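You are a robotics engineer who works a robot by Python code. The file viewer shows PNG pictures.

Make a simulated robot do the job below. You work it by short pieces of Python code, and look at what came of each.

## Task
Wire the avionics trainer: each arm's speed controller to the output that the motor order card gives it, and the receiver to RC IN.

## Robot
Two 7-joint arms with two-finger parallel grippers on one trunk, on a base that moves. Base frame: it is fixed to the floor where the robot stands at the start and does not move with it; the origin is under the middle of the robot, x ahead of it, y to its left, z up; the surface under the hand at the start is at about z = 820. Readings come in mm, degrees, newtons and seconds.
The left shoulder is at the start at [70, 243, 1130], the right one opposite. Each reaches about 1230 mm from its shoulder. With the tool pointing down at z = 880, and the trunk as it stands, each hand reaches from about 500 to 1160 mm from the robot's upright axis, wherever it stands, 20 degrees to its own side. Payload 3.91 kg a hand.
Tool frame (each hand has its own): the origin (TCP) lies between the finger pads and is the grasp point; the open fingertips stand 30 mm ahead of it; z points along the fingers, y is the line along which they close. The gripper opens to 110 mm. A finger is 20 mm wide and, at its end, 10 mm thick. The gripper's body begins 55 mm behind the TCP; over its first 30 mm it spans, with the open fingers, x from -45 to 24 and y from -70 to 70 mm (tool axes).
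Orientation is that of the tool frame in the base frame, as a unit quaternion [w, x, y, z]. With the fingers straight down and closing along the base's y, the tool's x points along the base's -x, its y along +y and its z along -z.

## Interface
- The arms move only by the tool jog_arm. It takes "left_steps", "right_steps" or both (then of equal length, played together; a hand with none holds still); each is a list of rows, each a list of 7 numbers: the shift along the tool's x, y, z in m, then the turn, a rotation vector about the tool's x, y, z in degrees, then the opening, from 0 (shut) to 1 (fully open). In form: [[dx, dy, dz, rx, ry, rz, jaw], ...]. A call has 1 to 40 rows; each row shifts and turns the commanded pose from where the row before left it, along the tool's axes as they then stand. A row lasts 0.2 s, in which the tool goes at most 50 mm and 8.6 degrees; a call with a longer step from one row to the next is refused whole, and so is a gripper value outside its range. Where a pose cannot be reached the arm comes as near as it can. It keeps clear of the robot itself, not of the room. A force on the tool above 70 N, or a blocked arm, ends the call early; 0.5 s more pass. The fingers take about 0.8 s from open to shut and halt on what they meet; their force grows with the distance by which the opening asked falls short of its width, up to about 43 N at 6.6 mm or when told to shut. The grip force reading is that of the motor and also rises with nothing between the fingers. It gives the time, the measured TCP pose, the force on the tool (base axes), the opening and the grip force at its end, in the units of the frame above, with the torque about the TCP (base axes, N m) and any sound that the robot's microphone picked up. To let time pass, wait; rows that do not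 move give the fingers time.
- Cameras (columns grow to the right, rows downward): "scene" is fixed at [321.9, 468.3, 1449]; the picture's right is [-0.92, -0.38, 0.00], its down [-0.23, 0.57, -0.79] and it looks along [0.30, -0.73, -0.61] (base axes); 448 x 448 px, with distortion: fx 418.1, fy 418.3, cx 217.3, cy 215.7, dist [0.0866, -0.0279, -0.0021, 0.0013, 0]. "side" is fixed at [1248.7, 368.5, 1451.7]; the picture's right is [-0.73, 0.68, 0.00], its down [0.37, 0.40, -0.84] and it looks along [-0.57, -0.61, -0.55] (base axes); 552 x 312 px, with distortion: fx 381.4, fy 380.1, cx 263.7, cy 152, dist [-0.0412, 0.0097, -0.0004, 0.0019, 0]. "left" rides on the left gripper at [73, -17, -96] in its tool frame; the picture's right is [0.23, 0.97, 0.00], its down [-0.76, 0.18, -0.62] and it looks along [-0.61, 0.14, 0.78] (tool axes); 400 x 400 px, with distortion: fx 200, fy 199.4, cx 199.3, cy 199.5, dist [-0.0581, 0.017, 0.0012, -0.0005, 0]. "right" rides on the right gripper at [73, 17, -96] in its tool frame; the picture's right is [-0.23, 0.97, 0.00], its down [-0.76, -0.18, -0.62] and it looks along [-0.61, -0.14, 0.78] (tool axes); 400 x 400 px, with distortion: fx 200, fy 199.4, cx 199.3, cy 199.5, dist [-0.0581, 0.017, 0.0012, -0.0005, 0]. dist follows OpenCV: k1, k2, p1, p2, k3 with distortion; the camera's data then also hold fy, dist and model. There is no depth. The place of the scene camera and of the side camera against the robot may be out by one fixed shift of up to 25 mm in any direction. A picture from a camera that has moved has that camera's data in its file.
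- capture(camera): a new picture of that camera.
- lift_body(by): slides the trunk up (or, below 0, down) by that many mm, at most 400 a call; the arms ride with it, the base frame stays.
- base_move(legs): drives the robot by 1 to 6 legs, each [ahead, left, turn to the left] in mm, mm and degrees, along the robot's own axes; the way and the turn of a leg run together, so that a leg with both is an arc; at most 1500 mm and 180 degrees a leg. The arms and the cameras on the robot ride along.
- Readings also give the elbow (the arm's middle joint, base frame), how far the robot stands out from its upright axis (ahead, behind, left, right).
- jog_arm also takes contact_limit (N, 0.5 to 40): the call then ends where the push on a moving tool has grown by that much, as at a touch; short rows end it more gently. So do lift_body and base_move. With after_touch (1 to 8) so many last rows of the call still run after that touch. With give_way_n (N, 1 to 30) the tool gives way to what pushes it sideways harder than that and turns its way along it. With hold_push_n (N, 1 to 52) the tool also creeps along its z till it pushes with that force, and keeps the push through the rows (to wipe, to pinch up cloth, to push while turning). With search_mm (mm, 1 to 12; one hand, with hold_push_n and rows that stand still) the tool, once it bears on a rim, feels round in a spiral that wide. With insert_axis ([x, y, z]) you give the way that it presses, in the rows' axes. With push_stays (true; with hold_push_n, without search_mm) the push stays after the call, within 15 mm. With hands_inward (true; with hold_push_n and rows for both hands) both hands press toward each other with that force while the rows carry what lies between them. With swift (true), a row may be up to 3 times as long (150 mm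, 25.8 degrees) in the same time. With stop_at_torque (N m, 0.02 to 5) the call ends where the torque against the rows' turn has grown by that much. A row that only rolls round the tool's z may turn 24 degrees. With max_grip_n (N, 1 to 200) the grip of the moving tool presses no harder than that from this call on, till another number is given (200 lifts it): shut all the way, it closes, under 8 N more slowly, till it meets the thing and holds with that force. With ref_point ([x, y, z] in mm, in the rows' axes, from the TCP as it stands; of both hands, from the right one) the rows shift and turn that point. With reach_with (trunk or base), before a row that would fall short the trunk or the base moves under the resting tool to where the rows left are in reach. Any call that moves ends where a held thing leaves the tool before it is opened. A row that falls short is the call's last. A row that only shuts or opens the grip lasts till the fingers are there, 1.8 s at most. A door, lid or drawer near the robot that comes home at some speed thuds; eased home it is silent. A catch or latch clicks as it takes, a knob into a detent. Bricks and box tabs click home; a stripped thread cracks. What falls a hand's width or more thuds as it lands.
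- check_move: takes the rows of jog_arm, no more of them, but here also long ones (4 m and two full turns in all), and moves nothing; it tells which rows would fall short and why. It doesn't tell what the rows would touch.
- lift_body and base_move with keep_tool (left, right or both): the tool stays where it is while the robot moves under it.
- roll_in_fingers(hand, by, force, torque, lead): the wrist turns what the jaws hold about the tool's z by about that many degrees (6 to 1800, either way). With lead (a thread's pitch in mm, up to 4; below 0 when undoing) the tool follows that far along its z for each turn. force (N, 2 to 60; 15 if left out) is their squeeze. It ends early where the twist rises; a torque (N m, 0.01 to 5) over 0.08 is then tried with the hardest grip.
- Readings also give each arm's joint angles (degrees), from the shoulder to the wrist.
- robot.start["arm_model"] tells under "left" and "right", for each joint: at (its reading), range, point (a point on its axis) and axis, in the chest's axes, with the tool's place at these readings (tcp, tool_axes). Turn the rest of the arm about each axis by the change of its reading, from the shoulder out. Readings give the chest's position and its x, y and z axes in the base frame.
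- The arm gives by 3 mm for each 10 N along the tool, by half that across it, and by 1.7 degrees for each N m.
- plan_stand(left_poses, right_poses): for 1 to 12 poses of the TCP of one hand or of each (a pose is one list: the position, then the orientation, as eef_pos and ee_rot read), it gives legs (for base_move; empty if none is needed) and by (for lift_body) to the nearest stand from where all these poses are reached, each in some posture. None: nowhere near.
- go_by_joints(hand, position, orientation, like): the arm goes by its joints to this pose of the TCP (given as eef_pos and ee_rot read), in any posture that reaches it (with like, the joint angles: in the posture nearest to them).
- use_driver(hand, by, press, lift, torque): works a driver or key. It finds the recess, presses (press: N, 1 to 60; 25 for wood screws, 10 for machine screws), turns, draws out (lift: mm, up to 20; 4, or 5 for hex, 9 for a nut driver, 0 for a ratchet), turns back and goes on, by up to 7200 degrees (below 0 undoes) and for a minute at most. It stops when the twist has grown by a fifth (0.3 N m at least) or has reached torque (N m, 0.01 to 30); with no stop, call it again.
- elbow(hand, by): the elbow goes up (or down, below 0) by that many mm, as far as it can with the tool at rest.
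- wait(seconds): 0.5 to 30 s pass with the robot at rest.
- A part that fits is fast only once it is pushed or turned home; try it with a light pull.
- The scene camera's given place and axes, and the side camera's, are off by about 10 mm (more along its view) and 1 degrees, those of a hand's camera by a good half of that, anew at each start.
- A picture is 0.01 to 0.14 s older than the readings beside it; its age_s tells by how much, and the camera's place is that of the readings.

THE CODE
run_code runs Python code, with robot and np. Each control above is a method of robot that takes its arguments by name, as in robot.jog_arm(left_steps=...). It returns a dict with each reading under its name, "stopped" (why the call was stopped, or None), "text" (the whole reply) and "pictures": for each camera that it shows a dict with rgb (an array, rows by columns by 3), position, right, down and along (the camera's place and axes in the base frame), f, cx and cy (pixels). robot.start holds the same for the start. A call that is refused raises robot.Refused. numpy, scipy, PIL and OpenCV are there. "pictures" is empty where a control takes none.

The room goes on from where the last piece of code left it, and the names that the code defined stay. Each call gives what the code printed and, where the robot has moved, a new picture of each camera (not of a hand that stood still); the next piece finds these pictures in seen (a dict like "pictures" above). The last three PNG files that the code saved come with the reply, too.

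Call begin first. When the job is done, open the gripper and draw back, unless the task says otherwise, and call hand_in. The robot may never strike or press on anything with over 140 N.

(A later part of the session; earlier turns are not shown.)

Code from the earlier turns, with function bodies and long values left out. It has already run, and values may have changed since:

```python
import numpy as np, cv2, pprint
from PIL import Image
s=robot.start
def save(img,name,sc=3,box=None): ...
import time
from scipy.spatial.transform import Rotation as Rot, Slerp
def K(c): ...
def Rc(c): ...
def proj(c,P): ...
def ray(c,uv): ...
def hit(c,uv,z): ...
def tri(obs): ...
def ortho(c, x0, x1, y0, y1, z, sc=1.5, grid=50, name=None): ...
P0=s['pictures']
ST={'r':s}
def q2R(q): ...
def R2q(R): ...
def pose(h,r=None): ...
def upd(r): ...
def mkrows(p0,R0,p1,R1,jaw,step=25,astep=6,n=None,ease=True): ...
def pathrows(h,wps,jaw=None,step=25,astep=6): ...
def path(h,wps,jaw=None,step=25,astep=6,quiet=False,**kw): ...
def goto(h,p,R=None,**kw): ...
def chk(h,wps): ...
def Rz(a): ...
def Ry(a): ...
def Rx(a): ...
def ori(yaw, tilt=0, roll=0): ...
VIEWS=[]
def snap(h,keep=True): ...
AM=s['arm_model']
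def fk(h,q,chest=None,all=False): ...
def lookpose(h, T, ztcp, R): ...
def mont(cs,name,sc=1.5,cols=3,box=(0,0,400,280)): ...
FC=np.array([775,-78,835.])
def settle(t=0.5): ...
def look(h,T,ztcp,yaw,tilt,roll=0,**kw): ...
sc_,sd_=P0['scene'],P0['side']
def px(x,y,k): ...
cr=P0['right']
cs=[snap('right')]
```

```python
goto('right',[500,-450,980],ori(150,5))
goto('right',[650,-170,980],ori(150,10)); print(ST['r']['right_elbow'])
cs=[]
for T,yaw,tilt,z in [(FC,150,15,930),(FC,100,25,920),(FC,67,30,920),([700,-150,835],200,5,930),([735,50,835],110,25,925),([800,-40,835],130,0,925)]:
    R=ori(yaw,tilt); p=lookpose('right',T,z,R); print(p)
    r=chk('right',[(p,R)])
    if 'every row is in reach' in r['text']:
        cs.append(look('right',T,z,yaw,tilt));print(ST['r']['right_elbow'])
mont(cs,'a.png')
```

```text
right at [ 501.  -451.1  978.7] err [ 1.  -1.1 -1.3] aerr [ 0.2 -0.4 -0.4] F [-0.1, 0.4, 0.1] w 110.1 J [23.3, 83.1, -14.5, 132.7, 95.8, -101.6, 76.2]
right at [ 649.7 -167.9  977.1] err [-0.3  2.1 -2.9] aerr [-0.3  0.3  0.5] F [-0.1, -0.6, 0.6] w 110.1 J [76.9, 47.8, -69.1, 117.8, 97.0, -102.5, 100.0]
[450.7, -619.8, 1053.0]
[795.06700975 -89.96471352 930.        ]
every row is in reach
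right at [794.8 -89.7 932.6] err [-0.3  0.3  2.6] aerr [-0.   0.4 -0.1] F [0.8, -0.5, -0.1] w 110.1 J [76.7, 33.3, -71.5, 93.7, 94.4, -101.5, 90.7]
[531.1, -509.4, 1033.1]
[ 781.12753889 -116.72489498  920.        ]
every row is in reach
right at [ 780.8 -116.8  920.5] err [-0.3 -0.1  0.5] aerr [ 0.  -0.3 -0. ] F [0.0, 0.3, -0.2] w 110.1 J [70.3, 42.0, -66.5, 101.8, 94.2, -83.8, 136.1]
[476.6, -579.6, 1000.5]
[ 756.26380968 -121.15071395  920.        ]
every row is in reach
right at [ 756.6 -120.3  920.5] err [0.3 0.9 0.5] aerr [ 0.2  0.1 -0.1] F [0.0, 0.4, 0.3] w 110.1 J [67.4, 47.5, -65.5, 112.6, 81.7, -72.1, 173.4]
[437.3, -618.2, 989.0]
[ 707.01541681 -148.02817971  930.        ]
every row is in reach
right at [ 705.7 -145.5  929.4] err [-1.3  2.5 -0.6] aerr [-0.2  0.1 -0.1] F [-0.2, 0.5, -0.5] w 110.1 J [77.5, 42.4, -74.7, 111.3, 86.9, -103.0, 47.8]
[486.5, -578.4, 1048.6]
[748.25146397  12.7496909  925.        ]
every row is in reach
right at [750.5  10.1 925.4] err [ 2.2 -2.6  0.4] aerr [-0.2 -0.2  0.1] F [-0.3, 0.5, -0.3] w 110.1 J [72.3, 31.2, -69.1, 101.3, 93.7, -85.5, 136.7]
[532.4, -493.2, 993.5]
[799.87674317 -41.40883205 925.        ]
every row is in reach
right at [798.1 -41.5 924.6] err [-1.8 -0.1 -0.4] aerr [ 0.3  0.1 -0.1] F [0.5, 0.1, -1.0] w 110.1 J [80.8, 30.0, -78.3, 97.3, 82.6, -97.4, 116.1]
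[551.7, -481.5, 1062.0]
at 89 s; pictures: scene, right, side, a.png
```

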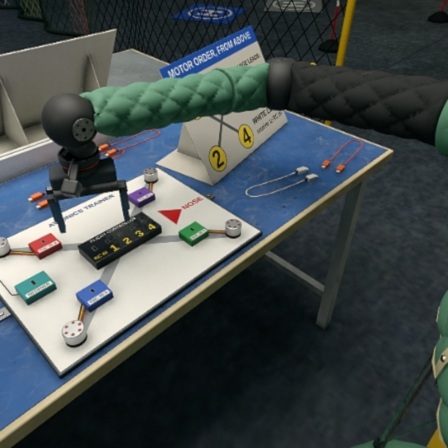

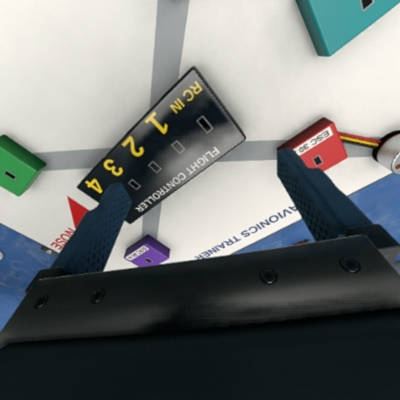

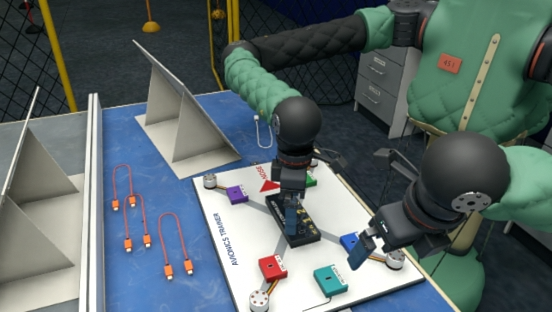

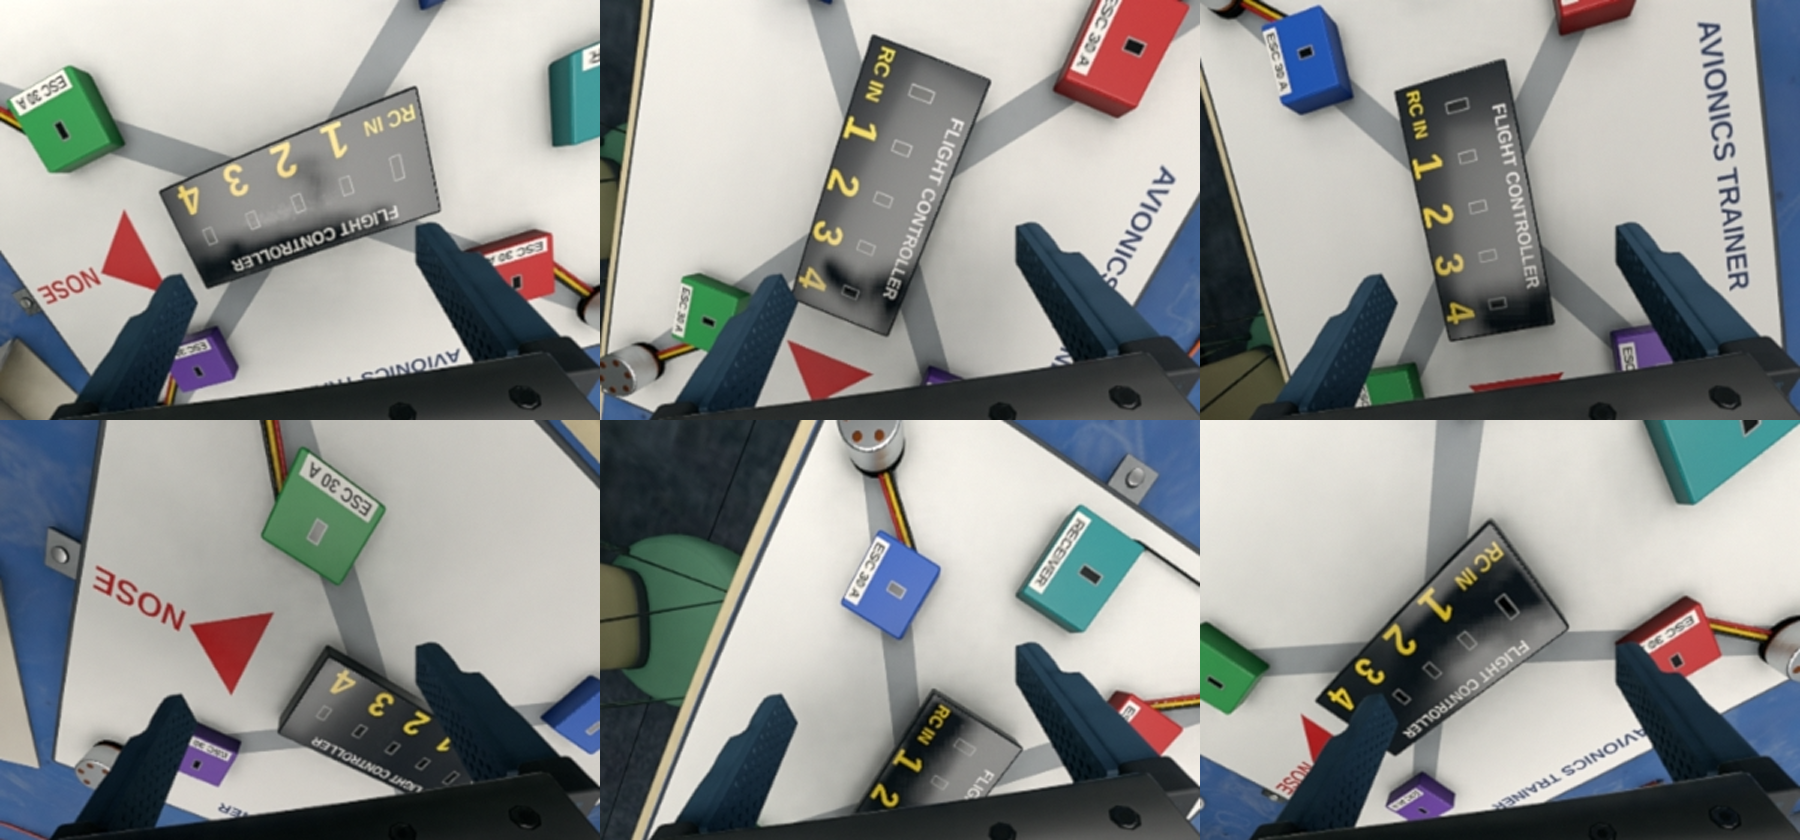

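```python
from scipy.optimize import least_squares
from scipy.sparse import lil_matrix
print(len(VIEWS))
MASK={}
m=np.full((400,400),255,np.uint8)
cv2.fillPoly(m,[np.array([(0,205),(20,205),(70,158),(100,140),(122,142),(122,175),(88,220),(275,250),(253,198),(266,174),(283,178),(305,205),(335,258),(400,330),(400,400),(0,400)])],0)
MASK['left']=m; MASK['right']=m[:,::-1].copy()
sift=cv2.SIFT_create(nfeatures=1500,contrastThreshold=0.02)
def feats(c,z=835,sc=2.0):
    ctr=hit(c,(200,140),z); x0,x1,y0,y1=ctr[0]-260,ctr[0]+260,ctr[1]-260,ctr[1]+260
    im=ortho(c,x0,x1,y0,y1,z,sc,grid=0)
    cm=dict(c); cm['rgb']=MASK[c['hand']].copy(); cm['rgb'][:4]=0;cm['rgb'][:,:4]=0;cm['rgb'][:,-4:]=0
    mk=cv2.erode(ortho(cm,x0,x1,y0,y1,z,sc,grid=0),np.ones((15,15),np.uint8))
    g=cv2.cvtColor(im,cv2.COLOR_RGB2GRAY)
    kp,de=sift.detectAndCompute(g,(mk>200).astype(np.uint8))
    kp2=[(k,d) for k,d in zip(kp,de) if k.size<30]
    W=np.array([[x1-(k.pt[1]-0.25)/sc,y1-(k.pt[0]-0.25)/sc,z] for k,d in kp2]); ang=np.array([k.angle for k,d in kp2])
    return dict(W=W,uv=proj(c,W),de=np.array([d for k,d in kp2]),ang=ang)
FE=[feats(c) for c in VIEWS]
print([len(f['W']) for f in FE])
pairs=[]
for i in range(len(VIEWS)):
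    for j in range(i+1,len(VIEWS)):
        a,b=FE[i],FE[j]
        D=np.linalg.norm(a['W'][:,None]-b['W'][None],axis=2)
        dd=np.sqrt(np.maximum(0,(a['de']**2).sum(1)[:,None]+(b['de']**2).sum(1)[None]-2*a['de']@b['de'].T))
        da=np.abs((a['ang'][:,None]-b['ang'][None]+180)%360-180)
        dd[(D>22)|(da>20)]=1e4
        for k in range(len(dd)):
            o=np.argsort(dd[k])[:2]
            if dd[k,o[0]]<170 and dd[k,o[0]]<0.7*dd[k,o[1]] and dd[:,o[0]].argmin()==k: pairs.append((i,k,j,o[0]))
print(len(pairs))
par={}
def find(x):
    while par.setdefault(x,x)!=x: x=par[x]
    return x
for i,k,j,l in pairs: par[find((i,k))]=find((j,l))
tr={}
for x in list(par): tr.setdefault(find(x),[]).append(x)
TR=[t for t in tr.values() if len(t)>=3 and len({i for i,k in t})==len(t)]
print(len(TR),sum(len(t) for t in TR))
```

```text
30
[915, 419, 974, 971, 670, 982, 990, 842, 678, 657, 563, 514, 619, 628, 772, 580, 866, 738, 588, 648, 499, 167, 157, 93, 591, 649, 657, 426, 440, 473]
10642
921 4797
at 89 s; pictures: none, as the robot has not moved
```

```python
CAL={'left':np.zeros(6),'right':np.zeros(6)}
def corr(c,x=None):
    x=CAL[c['hand']] if x is None else x
    R=Rc(c); c2=dict(c)
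    c2['position']=c['position']+R.T@x[:3]
    M=Rot.from_rotvec(np.radians(x[3:6])).as_matrix()@R
    c2['right'],c2['down'],c2['along']=M
    return c2
def ba(TR,it=1):
    obs=[(n,i,FE[i]['uv'][k]) for n,t in enumerate(TR) for i,k in t]
    pi=np.array([o[0] for o in obs]);vi=np.array([o[1] for o in obs]);UV=np.array([o[2] for o in obs])
    X0=np.array([tri([(corr(VIEWS[i]),FE[i]['uv'][k]) for i,k in t])[0] for t in TR])
    def res(x):
        X=x[12:].reshape(-1,3); out=np.zeros((len(obs),2))
        for i,c in enumerate(VIEWS):
            m=vi==i
            if m.any(): out[m]=proj(corr(c,x[:6] if c['hand']=='left' else x[6:12]),X[pi[m]])-UV[m]
        return np.clip(out.ravel(),-100,100)
    S=lil_matrix((2*len(obs),12+3*len(TR)),dtype=int)
    for n in range(len(obs)):
        o=0 if VIEWS[vi[n]]['hand']=='left' else 6
        S[2*n:2*n+2,o:o+6]=1; S[2*n:2*n+2,12+3*pi[n]:15+3*pi[n]]=1
    x0=np.r_[CAL['left'],CAL['right'],X0.ravel()]
    sol=least_squares(res,x0,jac_sparsity=S,loss='soft_l1',f_scale=0.5,x_scale='jac',max_nfev=60)
    CAL['left']=sol.x[:6];CAL['right']=sol.x[6:12]
    e=np.linalg.norm(sol.fun.reshape(-1,2),axis=1)
    print('rms',np.sqrt((e**2).mean()),'med',np.median(e),np.round(CAL['left'],2),np.round(CAL['right'],2))
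    return sol.x[12:].reshape(-1,3),e,pi,vi,sol.fun.reshape(-1,2)
t0=time.time()
X,e,pi,vi,E=ba(TR)
TR2=[t for n,t in enumerate(TR) if e[pi==n].max()<2.0]
print(len(TR2)); X,e,pi,vi,E=ba(TR2)
TR3=[t for n,t in enumerate(TR2) if e[pi==n].max()<1.2]
print(len(TR3)); X,e,pi,vi,E=ba(TR3)
for i in range(len(VIEWS)):
    m=vi==i
    if m.any(): print(i,VIEWS[i]['hand'],m.sum(),np.round(E[m].mean(0),2),np.round(np.median(e[m]),2))
h,b=np.histogram(X[:,2],np.arange(800,880,1)); print([(int(bb),int(hh)) for hh,bb in zip(h,b) if hh])
print(time.time()-t0)
```

```text
rms 5.91003815149117 med 0.6833543090570682 [ 5.12 -0.54 -2.87 -0.14  0.16  0.31] [ 1.93 -2.93  2.16 -0.6  -0.21  0.02]
742
rms 0.8602926174032417 med 0.6339649561870664 [ 5.28 -0.68 -2.9  -0.1   0.19  0.31] [ 1.81 -2.74  2.14 -0.65 -0.24  0.03]
316
rms 0.5975903059259494 med 0.45655511245810854 [ 5.28 -0.78 -2.4  -0.11  0.2   0.29] [ 1.83 -3.09  2.17 -0.58 -0.25  0.01]
0 left 18 [0.1  0.27] 0.53
1 right 15 [-0.05  0.29] 0.43
2 left 87 [ 0.03 -0.47] 0.59
3 left 103 [ 0.1  -0.08] 0.29
4 left 49 [0.06 0.16] 0.62
5 left 37 [-0.36 -0.08] 0.53
6 left 24 [ 0.78 -0.35] 0.95
7 left 113 [0.11 0.23] 0.36
8 left 98 [-0.19 -0.08] 0.28
9 left 94 [-0.07 -0.14] 0.25
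10 left 21 [ 0.23 -0.06] 0.42
11 left 28 [-0.04  0.5 ] 0.52
12 left 35 [-0.14 -0.32] 0.59
13 left 36 [ 0.63 -0.2 ] 0.8
14 left 48 [-0.36  0.55] 0.76
15 left 37 [-0.02 -0.5 ] 0.6
16 left 23 [-0.1   0.12] 0.53
17 left 32 [-0.29  0.31] 0.62
18 left 20 [-0.06  0.12] 0.33
19 left 12 [0.34 0.07] 0.34
20 left 38 [0.19 0.42] 0.52
21 right 17 [ 0.24 -0.09] 0.38
22 right 13 [-0.27 -0.1 ] 0.43
23 right 10 [-0.3   0.02] 0.23
24 right 50 [-0.09 -0.17] 0.31
25 right 60 [-0.54  0.53] 0.9
26 right 98 [ 0.32 -0.25] 0.44
27 right 27 [-0.32  0.25] 0.55
28 right 13 [ 0.33 -0.4 ] 0.52
29 right 18 [0.1  0.25] 0.39
[(817, 3), (818, 2), (822, 1), (823, 11), (824, 1), (825, 2), (826, 3), (828, 5), (829, 12), (830, 62), (831, 17), (832, 2), (833, 1), (834, 2), (838, 1), (842, 1), (845, 2), (846, 7), (847, 15), (848, 24), (849, 10), (850, 21), (851, 32), (852, 31), (853, 18), (854, 3), (855, 1), (856, 1), (857, 1), (858, 3), (859, 4), (860, 5), (861, 1), (866, 1), (873, 1)]
15.073053121566772
at 89 s; pictures: none, as the robot has not moved
```

```python
def ba2(TR,iters=8,sp=0.35,sa=0.08):
    nV=len(FE)
    obs=[(n,i,FE[i]['uv'][k]) for n,t in enumerate(TR) for i,k in t]
    pi=np.array([o[0] for o in obs]);vi=np.array([o[1] for o in obs]);UV=np.array([o[2] for o in obs])
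    X=np.array([tri([(corr(VIEWS[i]),FE[i]['uv'][k]) for i,k in t])[0] for t in TR])
    D=np.zeros((nV,6)); nc=12+6*nV
    import scipy.sparse as sp_, scipy.sparse.linalg as spl
    for it in range(iters):
        rows=[];cols=[];vals=[];r=np.zeros((len(obs),2))
        Jc=np.zeros((len(obs),2,6));Jp=np.zeros((len(obs),2,3))
        for i in range(nV):
            m=vi==i; c=VIEWS[i]
            if not m.any(): continue
            x=CAL[c['hand']]+D[i]; c0=corr(c,x); u0=proj(c0,X[pi[m]]); r[m]=u0-UV[m]
            for k in range(6): Jc[m,:,k]=(proj(corr(c,x+np.eye(6)[k]*1e-3),X[pi[m]])-u0)/1e-3
            for k in range(3): Jp[m,:,k]=(proj(c0,X[pi[m]]+np.eye(3)[k]*1e-3)-u0)/1e-3
        e=np.linalg.norm(r,axis=1); w=1/0.4/np.sqrt(1+(e/(0.5 if it>2 else 2))**2)
        w[e>50]=0
        J=lil_matrix((2*len(obs),nc+3*len(X)))
        for n in range(len(obs)):
            o=0 if VIEWS[vi[n]]['hand']=='left' else 6
            J[2*n:2*n+2,o:o+6]=Jc[n]*w[n]; J[2*n:2*n+2,12+6*vi[n]:18+6*vi[n]]=Jc[n]*w[n]; J[2*n:2*n+2,nc+3*pi[n]:nc+3*pi[n]+3]=Jp[n]*w[n]
        J=J.tocsr(); pr=np.r_[np.tile([1/6]*3+[1/0.6]*3,2),np.tile([1/sp]*3+[1/sa]*3,nV),np.full(3*len(X),1e-2)]**2
        cur=np.r_[CAL['left'],CAL['right'],D.ravel(),np.zeros(3*len(X))]
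        H=(J.T@J+sp_.diags(pr)).tocsc(); g=J.T@(r*w[:,None]).ravel()+pr*cur
        d=-spl.spsolve(H,g)
        CAL['left']=CAL['left']+d[:6];CAL['right']=CAL['right']+d[6:12];D+=d[12:nc].reshape(-1,6);X+=d[nc:].reshape(-1,3)
    print('med',np.median(e),np.round(CAL['left'],2),np.round(CAL['right'],2))
    return X,D,e,pi
X,D,e,pi=ba2(TR2)
print(np.round(D,2))
good=np.array([e[pi==n].max()<0.8 and (pi==n).sum()>=4 for n in range(len(X))])
h,b=np.histogram(X[good,2],np.arange(800,880,1)); print([(int(bb),int(hh)) for hh,bb in zip(h,b) if hh])
CV=[corr(VIEWS[i],CAL[VIEWS[i]['hand']]+D[i]) for i in range(len(D))]
Xb=X[good&(np.abs(X[:,2]-830.3)<2)]
print(np.linalg.lstsq(np.c_[Xb[:,0]-780,Xb[:,1]+80,np.ones(len(Xb))],Xb[:,2],rcond=None)[0])
```

```text
med 0.10926186098074675 [ 5.45 -0.89 -3.92  0.06  0.14  0.4 ] [ 2.16 -3.18  1.91 -0.53 -0.09  0.07]
[[-0.    0.03 -0.28 -0.02 -0.    0.02]
 [ 0.1   0.04 -0.01  0.01 -0.02 -0.03]
 [ 0.28 -0.92  0.64 -0.08 -0.01  0.01]
 [ 0.27 -0.52  0.42  0.02 -0.02 -0.02]
 [ 0.94  0.78 -0.55  0.03 -0.02  0.02]
 [-0.97  0.15 -0.12 -0.01  0.03  0.12]
 [ 1.05 -0.24 -0.37 -0.05 -0.06  0.02]
 [ 0.23  0.18  0.42  0.03  0.02 -0.03]
 [-0.39  0.02 -0.06  0.02  0.08  0.01]
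 [-0.45  0.   -0.1   0.01  0.06  0.02]
 [ 0.47 -0.2   0.26 -0.02 -0.12 -0.03]
 [-0.11  0.47  0.16  0.09  0.02  0.01]
 [-0.56 -0.02 -0.83 -0.05  0.04  0.  ]
 [ 0.61 -0.08 -0.04 -0.01 -0.07 -0.09]
 [-0.42  0.41  0.71  0.1   0.09 -0.03]
 [ 0.13 -0.67  0.04 -0.09 -0.07 -0.05]
 [-0.09  0.26 -0.35 -0.    0.    0.02]
 [-0.81 -0.31  0.45 -0.05  0.06  0.04]
 [-0.32  0.13 -0.26  0.03  0.02  0.08]
 [ 0.08  0.04 -0.04  0.01 -0.02 -0.04]
 [ 0.06  0.47 -0.13  0.02 -0.03 -0.09]
 [ 0.22  0.   -0.    0.01 -0.04 -0.02]
 [-0.25 -0.08 -0.01 -0.01  0.04  0.02]
 [-0.29  0.09  0.12  0.02  0.03  0.02]
 [ 0.08 -0.25 -0.22 -0.05  0.    0.04]
 [-0.34  0.43 -0.02  0.03  0.02  0.06]
 [ 0.49 -0.36 -0.03 -0.07  0.01 -0.02]
 [-0.55  0.2   0.25  0.06  0.02  0.02]
 [ 0.53 -0.38 -0.35 -0.08 -0.08 -0.05]
 [ 0.    0.3   0.27  0.07  0.02 -0.03]]
[(818, 1), (824, 3), (825, 1), (830, 4), (831, 157), (832, 3), (847, 1), (848, 4), (849, 59), (850, 2), (852, 75), (853, 171), (854, 2)]
[ 1.48772945e-03 -1.45820524e-03  8.31241635e+02]
at 89 s; pictures: none, as the robot has not moved
```

```python
PSI=-23.0
def B2W(u,v,z=0): 
    return Rz(PSI)@np.array([u,v,z],float)
def W2B(p): return Rz(PSI).T@np.array(p,float)
def patch(c,O,A,Bv,ha,hb,sc,withmask=False):
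    # picture up = A, picture left = Bv, centre O
    a=ha-np.arange(int(2*ha*sc)+1)/sc; b=hb-np.arange(int(2*hb*sc)+1)/sc
    aa,bb=np.meshgrid(a,b,indexing='ij')
    uv=proj(c,O+aa.reshape(-1,1)*A+bb.reshape(-1,1)*Bv).astype(np.float32)
    mx,my=uv[:,0].reshape(aa.shape),uv[:,1].reshape(aa.shape)
    im=cv2.remap(c['rgb'],mx,my,cv2.INTER_CUBIC)
    if withmask:
        mk=cv2.remap(MASK[c['hand']],mx,my,cv2.INTER_NEAREST)>0
        return im,mk
    return im
def gridov(im,a0,b0,ha,hb,sc,g,al=0.3,lab=True):
    ov=im.copy();H,W=im.shape[:2]
    As=np.arange(np.ceil((a0-ha)/g)*g,a0+ha,g);Bs=np.arange(np.ceil((b0-hb)/g)*g,b0+hb,g)
    for a in As: r=int(round((a0+ha-a)*sc)); cv2.line(ov,(0,r),(W,r),(255,255,0),1)
    for b in Bs: q=int(round((b0+hb-b)*sc)); cv2.line(ov,(q,0),(q,H),(255,255,0),1)
    im=cv2.addWeighted(ov,al,im,1-al,0)
    if lab:
        for a in As: r=int(round((a0+ha-a)*sc)); cv2.putText(im,'%d'%a,(2,r-2),0,0.4,(255,0,255),1)
        for b in Bs: q=int(round((b0+hb-b)*sc)); cv2.putText(im,'%d'%b,(q+2,12),0,0.4,(255,0,255),1)
    return im
def compo(cs,u,v,z,hu,hv,sc,g=10,maxd=400,al=0.3):
    ims=[];O=B2W(u,v,z)
    for c in cs:
        if np.linalg.norm(c['position']-O)>maxd: continue
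        im,mk=patch(c,O,B2W(1,0),B2W(0,1),hu,hv,sc,True)
        im=im.astype(np.float32); im[~mk]=np.nan; ims.append(im)
    import warnings
    with warnings.catch_warnings():
        warnings.simplefilter('ignore'); im=np.nan_to_num(np.nanmedian(np.array(ims),0)).astype(np.uint8)
    return gridov(im,u,v,hu,hv,sc,g,al) if g else im
print(W2B(FC))
Image.fromarray(compo(CV,744,231,853,45,100,8,maxd=260)).save('a.png')
Image.fromarray(compo(CV,744,231,849,190,260,3,g=20,maxd=600)).save('b.png')
```

```text
[743.86828945 231.01724601 835.        ]
at 89 s; pictures: a.png, b.png
```

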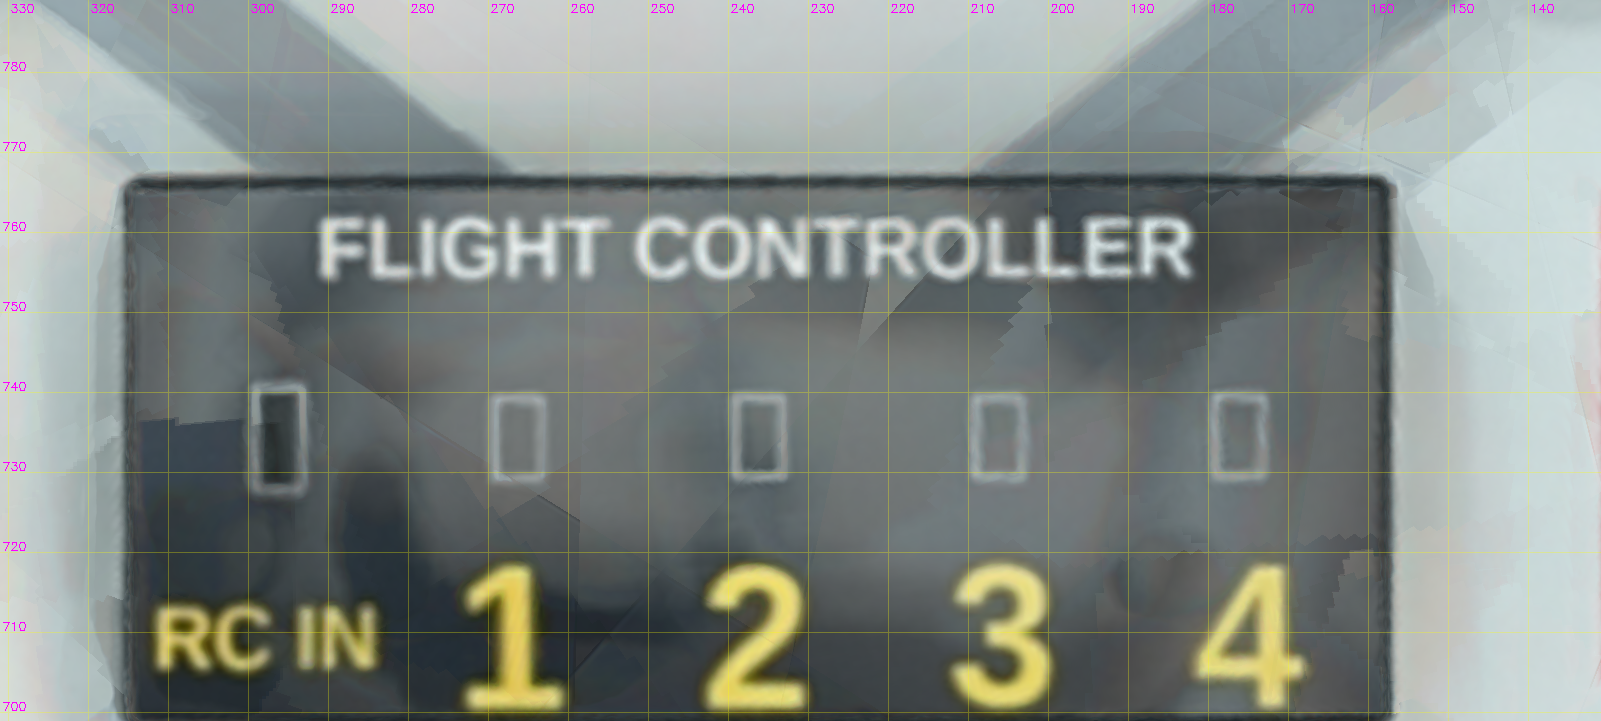

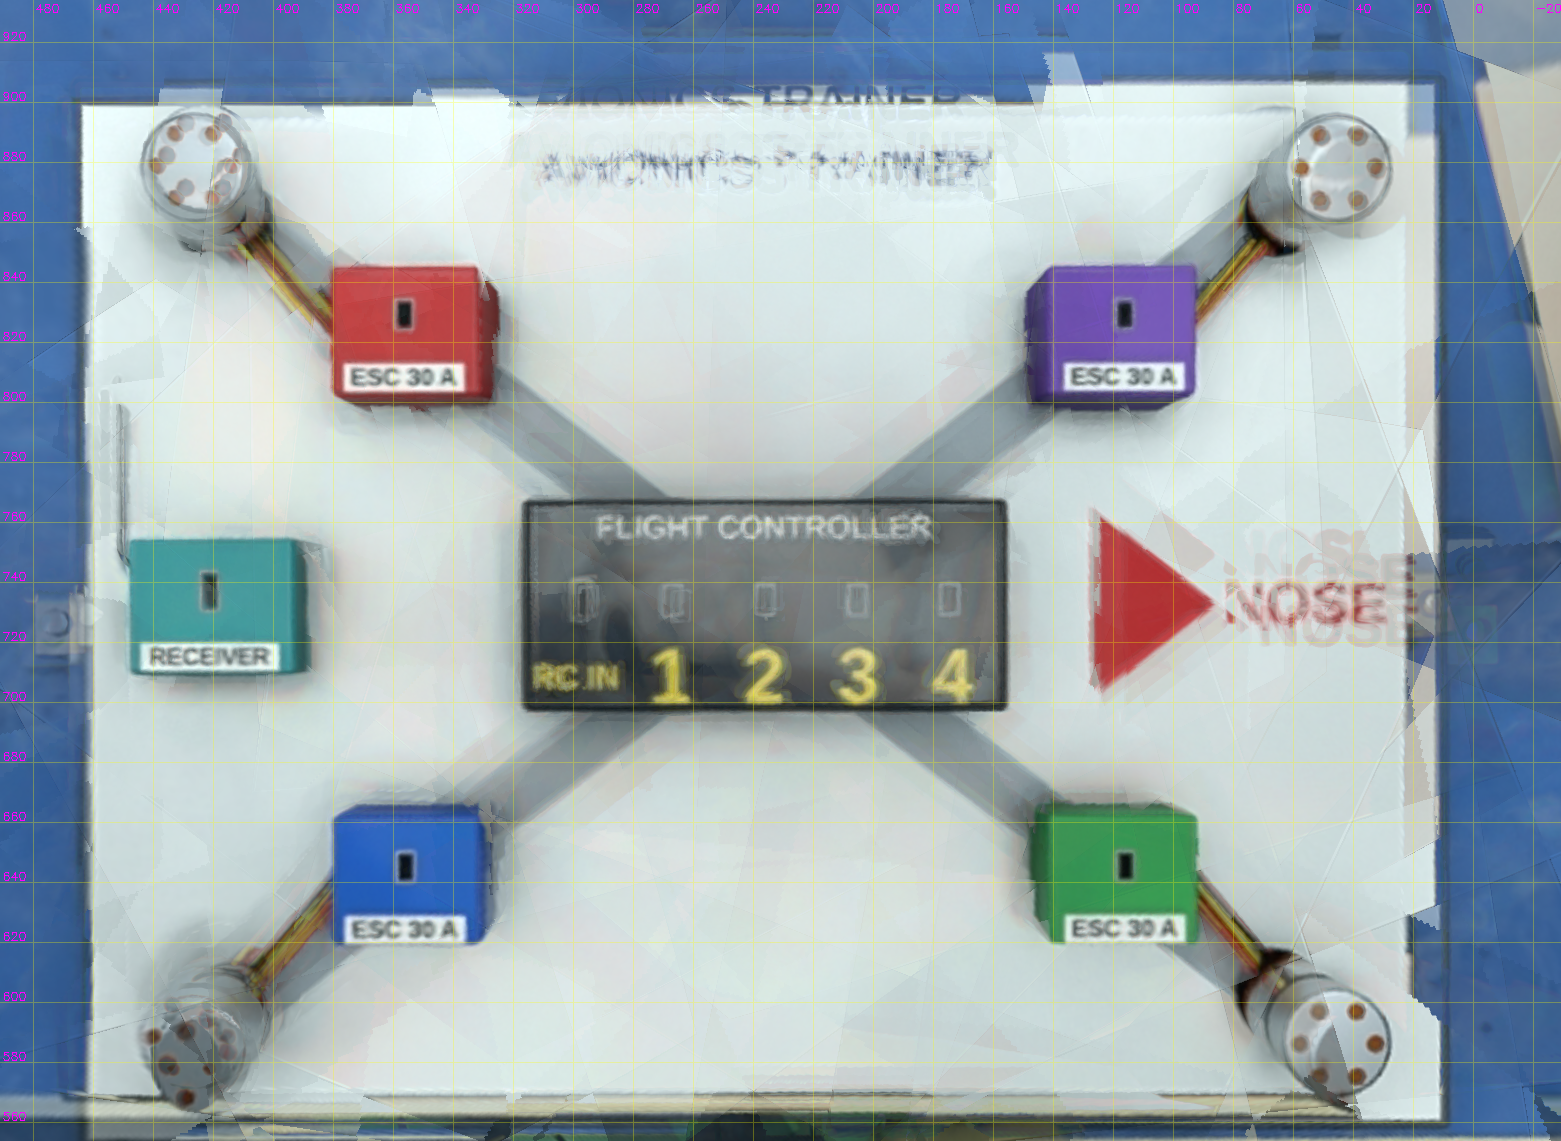

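```python
SOCK={'rc':(734.2,296.3,853),'1':(734.3,266.2,853),'2':(734.3,236.2,853),'3':(734.4,206.2,853),'4':(734.4,176.1,853),
 'red':(829.3,356.3,849.2),'purple':(829.4,116.2,849.2),'blue':(645.2,356.0,849.2),'green':(645.4,116.0,849.2),'rx':(737.2,421.2,849.2)}
ims=[]
for k,(u,v,z) in SOCK.items():
    im=compo(CV,u,v,z,12,12,12,g=0,maxd=240); cv2.line(im,(144,0),(144,288),(255,255,0),1);cv2.line(im,(0,144),(288,144),(255,255,0),1); ims.append(im)
Image.fromarray(np.vstack([np.hstack(ims[:5]),np.hstack(ims[5:])])).save('a.png')
# plugs of lead A at several heights
print(W2B([1020,-130,0]))
ims=[]
for z in (826,830,834):
    ims.append(np.hstack([compo([CV[i]],1008,275,z,45,40,5,g=10,maxd=600) for i in (19,20,14)]))
Image.fromarray(np.vstack(ims)).save('b.png')
Image.fromarray(compo([CV[19]],1030,150,824,190,300,2.5,g=20,maxd=900)).save('c.png')
```

```text
[989.70999723 278.88012011   0.        ]
at 89 s; pictures: a.png, b.png, c.png
```

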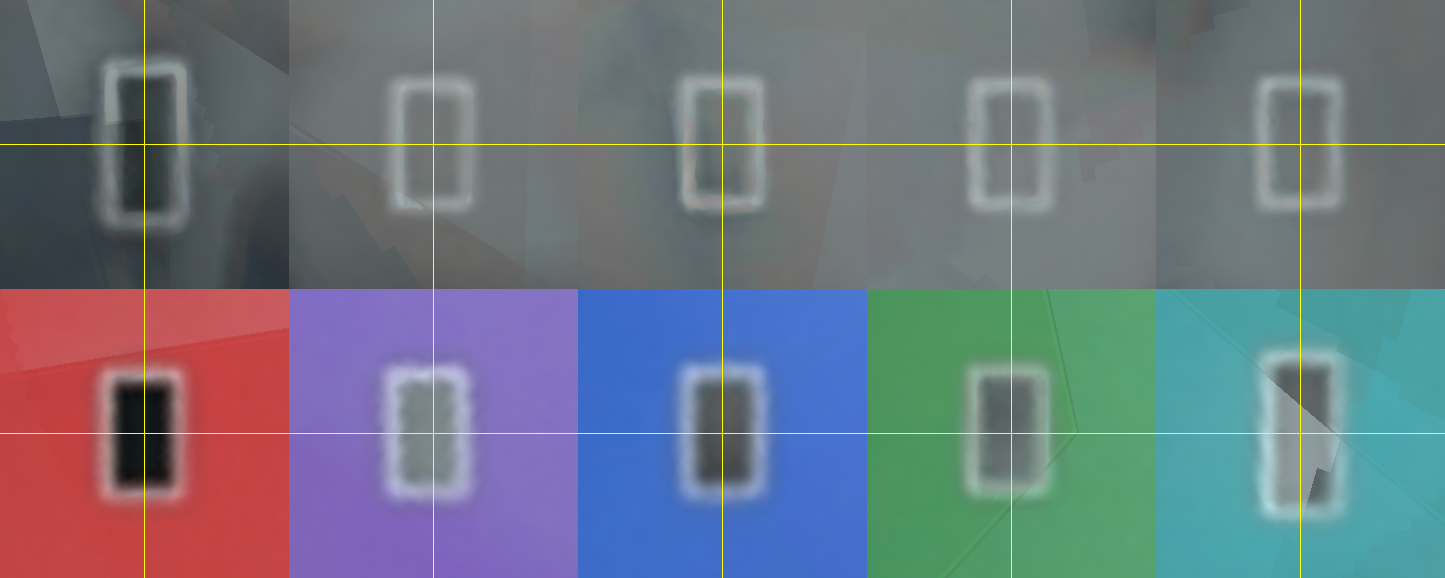

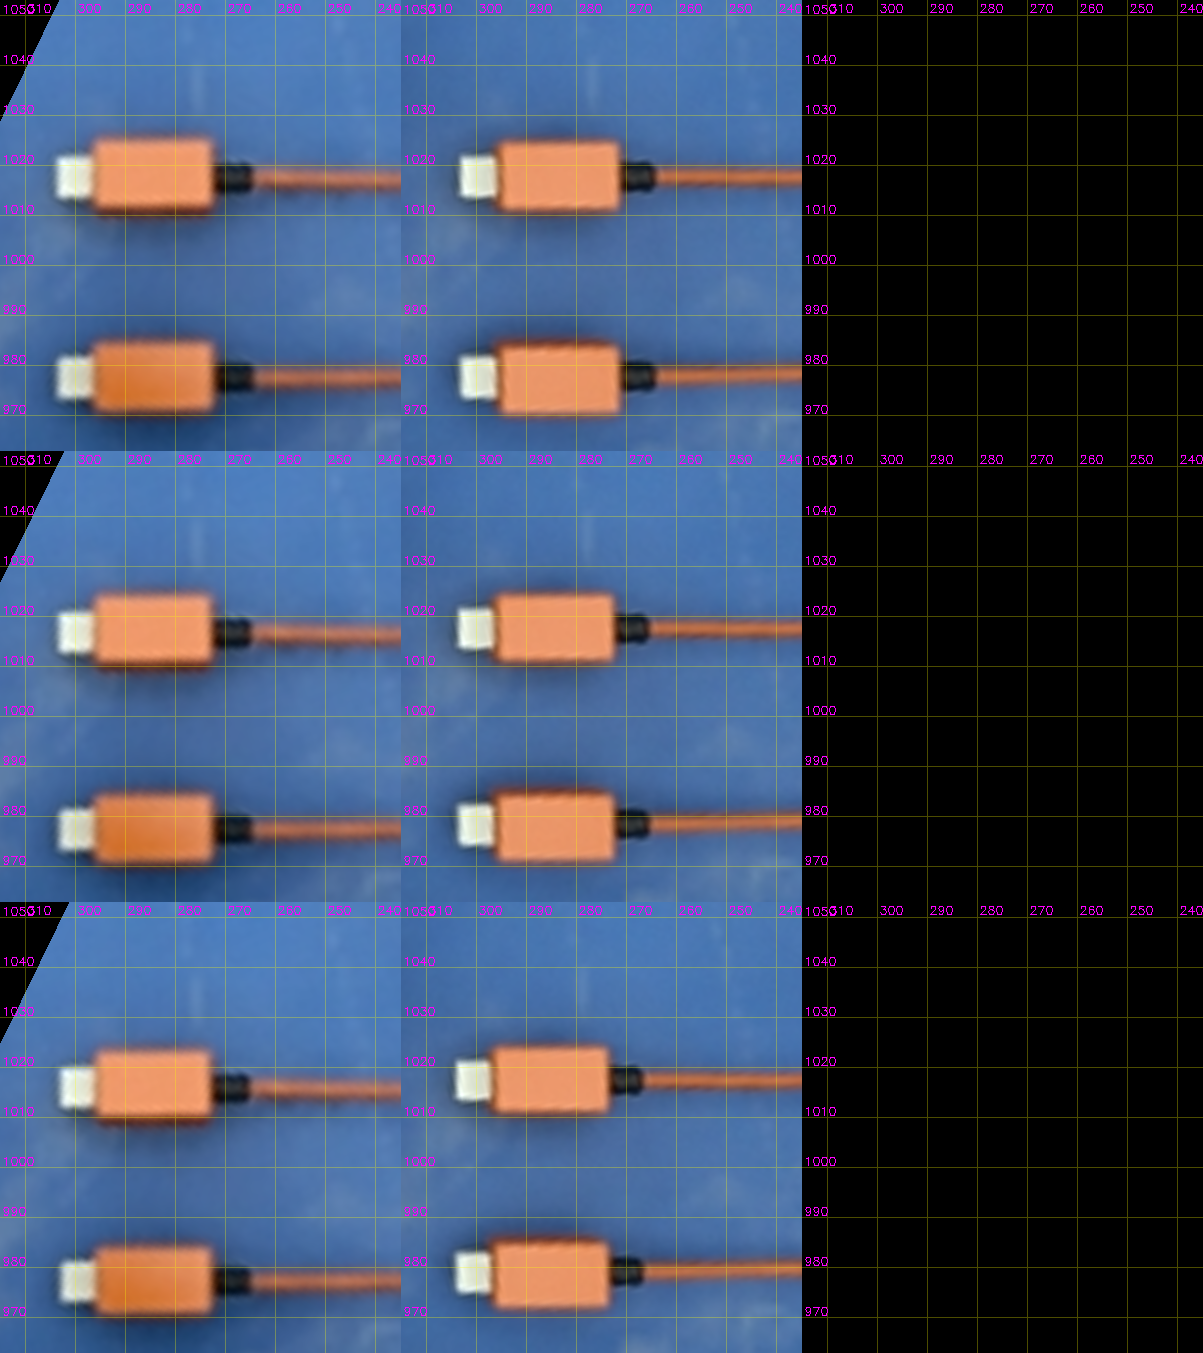

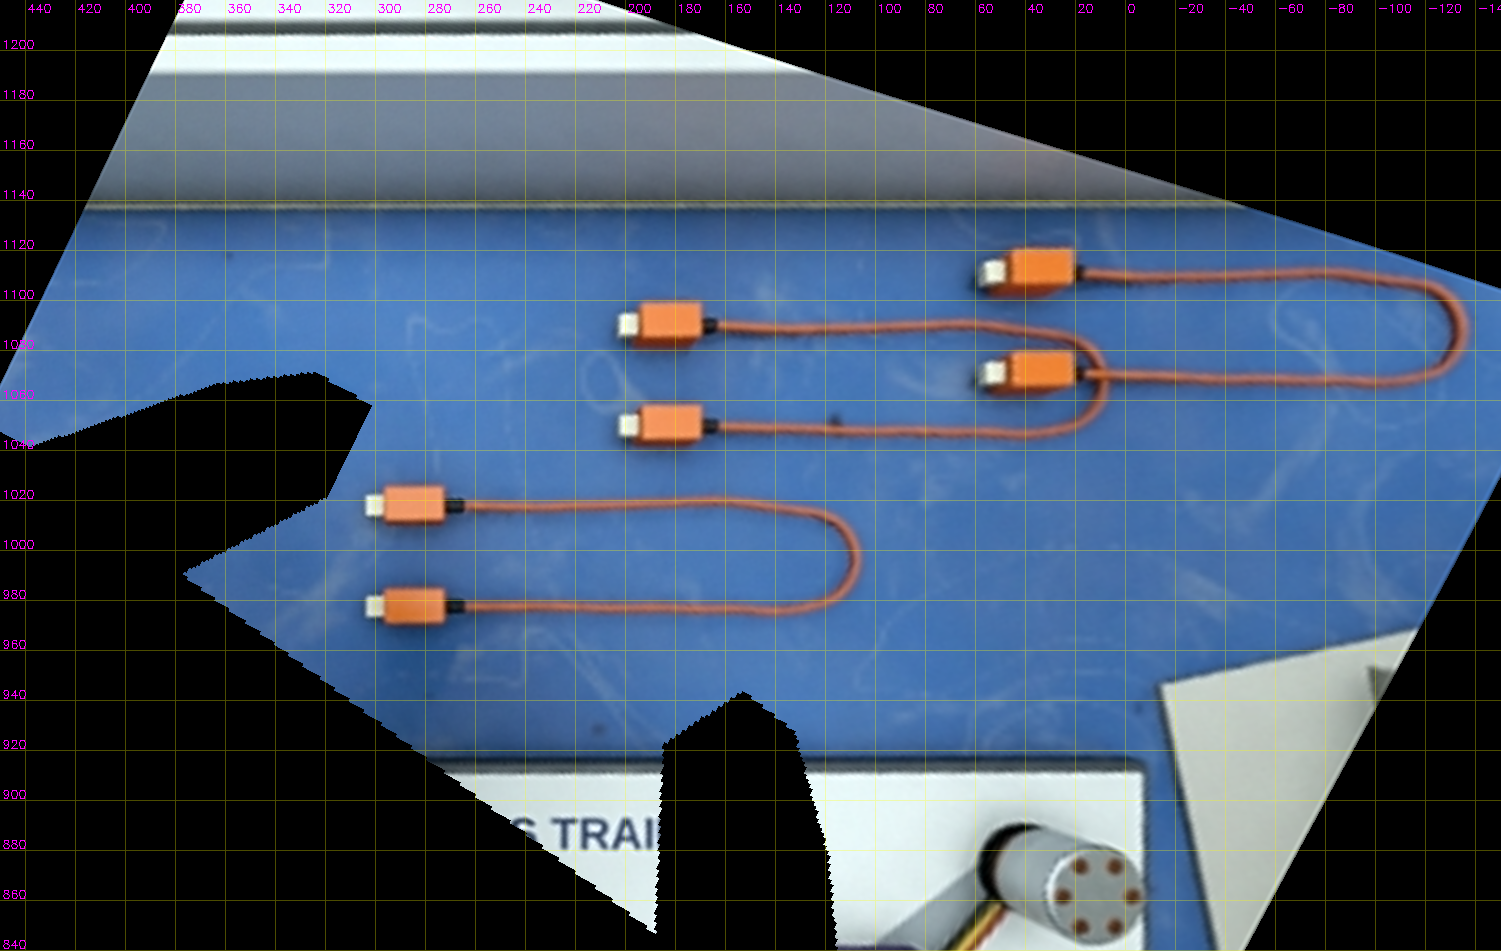

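```python
SOCK['purple']=(829.4,116.4,849.2);SOCK['green']=(645.4,116.2,849.2);SOCK['blue']=(645.2,356.1,849.2);SOCK['red']=(829.3,356.4,849.2)
def chest_at(u,v,hd,z=1130):
    # hd: heading in the board frame
    Rb=Rz(hd+PSI); return (B2W(u,v,z)+Rb@np.array([13,-2,0]),Rb@np.array(s['chest axes']).T)
LIM={h:np.array(AM[h]['range']) for h in AM}
def rodr(a,t):
    Kx=np.array([[0,-a[2],a[1]],[a[2],0,-a[0]],[-a[1],a[0],0]]); return np.eye(3)+np.sin(t)*Kx+(1-np.cos(t))*Kx@Kx
AMN={h:dict(a=[np.array(a)/np.linalg.norm(a) for a in AM[h]['axis']],p=np.array(AM[h]['point']),at=np.array(AM[h]['at']),tcp=np.array(AM[h]['tcp']),T=np.array(AM[h]['tool_axes']).T) for h in AM}
def fk2(h,q,chest):
    m=AMN[h]; R=chest[1].copy(); t=chest[0].copy(); pts=[];axs=[]
    for i in range(7):
        a=m['a'][i];p=m['p'][i]; pts.append(R@p+t); axs.append(R@a)
        Ri=rodr(a,np.radians(q[i]-m['at'][i])); t=R@(p-Ri@p)+t; R=R@Ri
    return R@m['tcp']+t,R@m['T'],np.array(pts),np.array(axs)
def margin(h,q): return min((q-LIM[h][:,0]).min(),(LIM[h][:,1]-q).min())
def ik(h,P,R,q0,chest,it=80,center=0.0):
    q=np.array(q0,float); lo,hi=LIM[h].T
    for k in range(it):
        p,T,pts,axs=fk2(h,q,chest)
        e=np.r_[(P-p)/300,Rot.from_matrix(R@T.T).as_rotvec()]
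        J=np.r_[np.cross(axs,p-pts).T/300,axs.T]
        Ji=J.T@np.linalg.inv(J@J.T+1e-3*np.eye(6))
        dq=np.degrees(Ji@e)
        if center and k<it-10:
            g=np.exp(-(q-lo)/12)-np.exp(-(hi-q)/12); g/= (np.abs(g).max()+1e-9)
            dq+=(np.eye(7)-Ji@J)@g*center
        dq*=min(1,15/(np.abs(dq).max()+1e-9)); q=np.clip(q+dq,lo,hi)
        if not center and np.linalg.norm(e)<1e-4: break
    return q,np.linalg.norm(e[:3])*300+np.degrees(np.linalg.norm(e[3:])),pts
def bestik(h,P,R,chest,n=6,seed=0):
    rng=np.random.default_rng(seed); best=None
    base={'left':[90,25,-90,90,-85,90,0],'right':[90,25,-90,90,85,-90,0]}[h]
    for k in range(n):
        q0=np.array(base,float); q0[6]=[-120,0,120][k%3]
        if k>=3: q0[4]*=-1;q0[5]*=-1
        q,e,pts=ik(h,P,R,q0,chest,center=3)
        if e<1.5 and (best is None or margin(h,q)>best[0]): best=(margin(h,q),q,pts)
    return best
def bori(yawb,tilt): return ori(yawb+PSI,tilt)
tests={'pickA':(B2W(977,262,846),bori(90,55)),'pickB':(B2W(1049,160,846),bori(90,55)),
 'red+':(B2W(829,378,885),bori(90,-35)),'p4+':(B2W(734,198,885),bori(90,-35)),'blue+':(B2W(645,378,885),bori(90,-35)),'purple+':(B2W(829,138,885),bori(90,-35)),
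 'p4-':(B2W(734,154,885),bori(-90,-35)),'red-':(B2W(829,334,885),bori(-90,-35))}
for h,st in [('left',(0,0,23)),('left',(100,100,0)),('left',(100,-50,0)),('right',(100,400,0))]:
    print(h,st)
    for k,(P,R) in tests.items():
        b=bestik(h,P,R,chest_at(*st),n=3)
        print('  ',k,None if b is None else (round(b[0]),np.round(b[1]).tolist(),np.round(W2B(b[2][3])).tolist()))
```

```text
left (0, 0, 23)
   pickA (4, [83.0, -19.0, -109.0, 26.0, -128.0, 100.0, 113.0], [510.0, 254.0, 1060.0])
   pickB None
   red+ (43, [87.0, 26.0, -95.0, 71.0, -57.0, 72.0, 104.0], [355.0, 637.0, 1099.0])
   p4+ (46, [87.0, 25.0, -95.0, 93.0, -66.0, 60.0, 126.0], [358.0, 633.0, 1097.0])
   blue+ (43, [85.0, 44.0, -93.0, 101.0, -64.0, 66.0, 116.0], [215.0, 737.0, 1092.0])
   purple+ (36, [85.0, 13.0, -93.0, 77.0, -65.0, 64.0, 123.0], [428.0, 544.0, 1085.0])
   p4- (21, [106.0, -2.0, -118.0, 89.0, -89.0, 94.0, -27.0], [475.0, 413.0, 1259.0])
   red- (23, [101.0, 8.0, -117.0, 77.0, -98.0, 92.0, -45.0], [449.0, 498.0, 1217.0])
left (100, 100, 0)
   pickA (11, [102.0, 12.0, -131.0, 78.0, -97.0, 104.0, 150.0], [702.0, 433.0, 1217.0])
   pickB (9, [96.0, -0.0, -128.0, 56.0, -97.0, 106.0, 140.0], [714.0, 313.0, 1163.0])
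   red+ (37, [80.0, 63.0, -87.0, 107.0, -69.0, 62.0, 127.0], [448.0, 809.0, 1083.0])
   p4+ (19, [88.0, 53.0, -99.0, 122.0, -81.0, 50.0, 153.0], [526.0, 756.0, 1114.0])
   blue+ (13, [73.0, 78.0, -83.0, 131.0, -75.0, 58.0, 136.0], [320.0, 864.0, 1091.0])
   purple+ (24, [92.0, 42.0, -102.0, 109.0, -74.0, 48.0, 148.0], [598.0, 681.0, 1135.0])
   p4- (22, [111.0, 17.0, -124.0, 112.0, -82.0, 93.0, -3.0], [674.0, 469.0, 1300.0])
   red- (19, [109.0, 34.0, -124.0, 108.0, -94.0, 96.0, -21.0], [620.0, 623.0, 1260.0])
left (100, -50, 0)
   pickA (12, [101.0, 26.0, -129.0, 83.0, -107.0, 103.0, 145.0], [666.0, 408.0, 1206.0])
   pickB (12, [98.0, 13.0, -127.0, 66.0, -104.0, 103.0, 140.0], [705.0, 291.0, 1179.0])
   red+ (44, [78.0, 72.0, -85.0, 100.0, -62.0, 69.0, 111.0], [377.0, 695.0, 1092.0])
   p4+ (23, [76.0, 68.0, -84.0, 121.0, -74.0, 59.0, 136.0], [404.0, 682.0, 1078.0])
   blue+ (21, [71.0, 89.0, -82.0, 123.0, -64.0, 64.0, 114.0], [217.0, 734.0, 1122.0])
   purple+ (35, [83.0, 56.0, -91.0, 109.0, -72.0, 58.0, 135.0], [502.0, 623.0, 1089.0])
   p4- (19, [111.0, 34.0, -126.0, 120.0, -92.0, 96.0, -9.0], [617.0, 470.0, 1278.0])
   red- (17, [108.0, 50.0, -123.0, 110.0, -105.0, 98.0, -32.0], [536.0, 587.0, 1224.0])
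right (100, 400, 0)
   pickA (51, [60.0, 40.0, -61.0, 84.0, 113.0, -64.0, 117.0], [558.0, -166.0, 927.0])
   pickB (41, [62.0, 39.0, -59.0, 68.0, 118.0, -74.0, 106.0], [575.0, -155.0, 942.0])
   red+ (4, [109.0, 13.0, -123.0, 98.0, 98.0, -94.0, 168.0], [688.0, 72.0, 1282.0])
   p4+ (2, [106.0, 37.0, -119.0, 120.0, 85.0, -101.0, 170.0], [615.0, -138.0, 1235.0])
   blue+ (1, [106.0, 16.0, -116.0, 121.0, 99.0, -98.0, -171.0], [687.0, 38.0, 1258.0])
   purple+ (15, [107.0, 39.0, -122.0, 109.0, 82.0, -98.0, 157.0], [604.0, -153.0, 1239.0])
   p4- (23, [72.0, 68.0, -79.0, 121.0, 104.0, -61.0, -44.0], [402.0, -329.0, 1063.0])
   red- (35, [76.0, 46.0, -82.0, 109.0, 97.0, -61.0, -32.0], [568.0, -202.0, 1035.0])
at 89 s; pictures: none, as the robot has not moved
```

```python
cr=CV[1]
for uv in [(1,205),(15,235),(35,268)]: print('net foot',hit(cr,uv,0))
# fixed cameras by PnP on known points
def fitcam(c,P,UV):
    c=dict(c); c['hand']='x'
    def res(x): return np.r_[(proj(corr(c,x),P)-UV).ravel()/0.5,x[:3]/25,x[3:]/1.5]
    so=least_squares(res,np.zeros(6)); print(np.round(so.x,2),np.round(so.fun[:-6].reshape(-1,2)*0.5,1).tolist()); return so.x
Pk=np.array([B2W(*SOCK[k]) for k in ['red','purple','blue','green','rx','rc','1','2']]+[B2W(977.5,300,826),B2W(1017.5,300,826),B2W(1049.5,198,826),B2W(1089.5,198,826)])
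uvS=np.array([px(*p,3) for p in [(130,724),(420,579),(277,872),(577,687),(99,848),(283,745),(322,723),(360,703),(113,622),(90,600),(187,532),(165,515)]])
uvD=np.array([px(*p,3) for p in [(811,798),(706,576),(1059,726),(912,530),(985,834),(906,694),(888,667),(871,641),(571,816),(510,833),(444,736),(386,750)]])
CAL['scene']=fitcam(P0['scene'],Pk,uvS); CAL['side']=fitcam(P0['side'],Pk,uvD)
def cam(n,src=None):
    c=dict((src or seen)[n]); c['hand']=n; return corr(c)
sc_,sd_=cam('scene',P0),cam('side',P0)
for n,a,b in [('cardTL',(478,208),(550,253)),('cardTR',(752,77),(400,120)),('cardBL',(640,553),(724,474)),('baseback',(468,490),(538,538)),('tablecorner',(1178,450),(780,258)),('motor',(219,988),(1189,764))]:
    P,er=tri([(sc_,px(*a,3)),(sd_,px(*b,3))]); print(n,np.round(W2B(P)),er)
print('post',hit(sc_,px(985,375,3),0),hit(sc_,px(985,375,3),400), hit(sd_,px(220,335,3),0),hit(sd_,px(220,335,3),400),hit(sd_,px(870,335,3),0),hit(sd_,px(1000,318,3),0))
```

```text
net foot [ 1080.53762447 -2345.69441634     0.        ]
net foot [ 1421.937377   -2524.94223499     0.        ]
net foot [ 1939.05610683 -2740.61585186     0.        ]
[-4.74 10.23 25.36  0.95  0.   -0.26] [[-0.5, 0.2], [-0.2, -0.0], [0.1, -0.3], [-0.2, -0.1], [0.0, 0.1], [0.1, 0.2], [0.2, 0.2], [0.1, -0.0], [0.2, -0.3], [-0.2, -0.3], [0.4, 0.4], [-0.1, -0.0]]
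[-8.51  6.3  12.86  0.09 -0.14  0.04] [[-0.1, -0.2], [-0.2, 0.2], [-0.1, -0.3], [-0.0, 0.0], [-0.1, 0.2], [-0.0, 0.2], [0.2, -0.0], [0.4, -0.1], [-0.1, 0.3], [0.1, 0.1], [-0.1, -0.2], [0.1, -0.2]]
cardTL [ 903.  -29. 1083.] [array([ 0. , -0.2]), array([0. , 0.2])]
cardTR [ 991. -437. 1082.] [array([ 0. , -0.2]), array([0.1, 0.2])]
cardBL [761. -58. 823.] [array([-0.,  0.]), array([-0., -0.])]
baseback [946. -20. 821.] [array([ 0., -0.]), array([0., 0.])]
tablecorner [ 531. -545.  814.] [array([ 0. , -0.1]), array([0. , 0.1])]
motor [588. 424. 858.] [array([ 0.2, -0.3]), array([0.2, 0.2])]
post [  662.35633252 -2473.99660138     0.        ] [  569.51985509 -1651.36591083   400.        ] [  496.3942707  -2772.43758041     0.        ] [  705.80855321 -1902.67800291   400.        ] [ -818.47597287 -1543.65830164     0.        ] [-1163.42262137 -1367.44317274     0.        ]
at 89 s; pictures: none, as the robot has not moved
```

```python
path('right',[([680,-130,1050],ori(140,0)),([500,-380,1150],ori(160,0))]); print(ST['r']['right_elbow'])
goto('left',[780,230,1080],ori(-90,10))
r=upd(robot.base_move(legs=[[110,10,-23]])); print(r['text'])
```

```text
right at [ 499.  -379.7 1149.9] err [-1.   0.3 -0.1] aerr [ 0.2 -0.  -0.1] F [0.4, 0.6, -0.4] w 110.1 J [90.7, 76.7, -62.0, 132.8, 110.2, -110.1, 79.9]
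[223.6, -761.7, 1157.2]
left at [ 779.9  229.8 1082. ] err [-0.1 -0.2  2. ] aerr [-0.3 -0.2  0. ] F [-0.1, 0.4, 0.5] w 109.7 J [88.2, 48.7, -71.9, 101.8, -82.0, 98.0, -35.6]
time_s: 97.9
left_eef_pos: [916.5, -105.8, 1084.0]
left_ee_rot: [-0.074, -0.548, 0.832, -0.05]
left_wrist_force: [0.8, 0.1, 0.8]
left_wrist_torque: [-0.01, 0.03, 0.04]
left_gripper_width: 109.7
left_finger_force: 0.1
left_joint angles: [88.3, 48.8, -71.8, 101.8, -81.8, 98.2, -35.7]
left_elbow: [770.5, 385.9, 1132.3]
right_eef_pos: [418.7, -556.8, 1151.8]
right_ee_rot: [0.002, 0.368, 0.93, 0.003]
right_wrist_force: [0.9, -0.8, -0.3]
right_wrist_torque: [0.03, 0.01, 0.0]
right_gripper_width: 110.1
right_finger_force: 0.0
right_joint angles: [91.4, 76.4, -61.6, 132.5, 110.9, -110.8, 80.2]
right_elbow: [19.8, -803.5, 1152.2]
trunk travel left (down, up): [-576.0, 364.0]
robot x, y, heading: [109.9, -13.0, -22.8]
stands out: [849.0, 270.0, 718.0, 850.0]
chest position: [117.2, -17.2, 1130.0]
chest axes: [[0.9196, -0.3927, -0.0071], [0.3927, 0.9197, 0.0007], [0.0062, -0.0035, 1.0]]
at 98 s; pictures: scene, right, left, side
```

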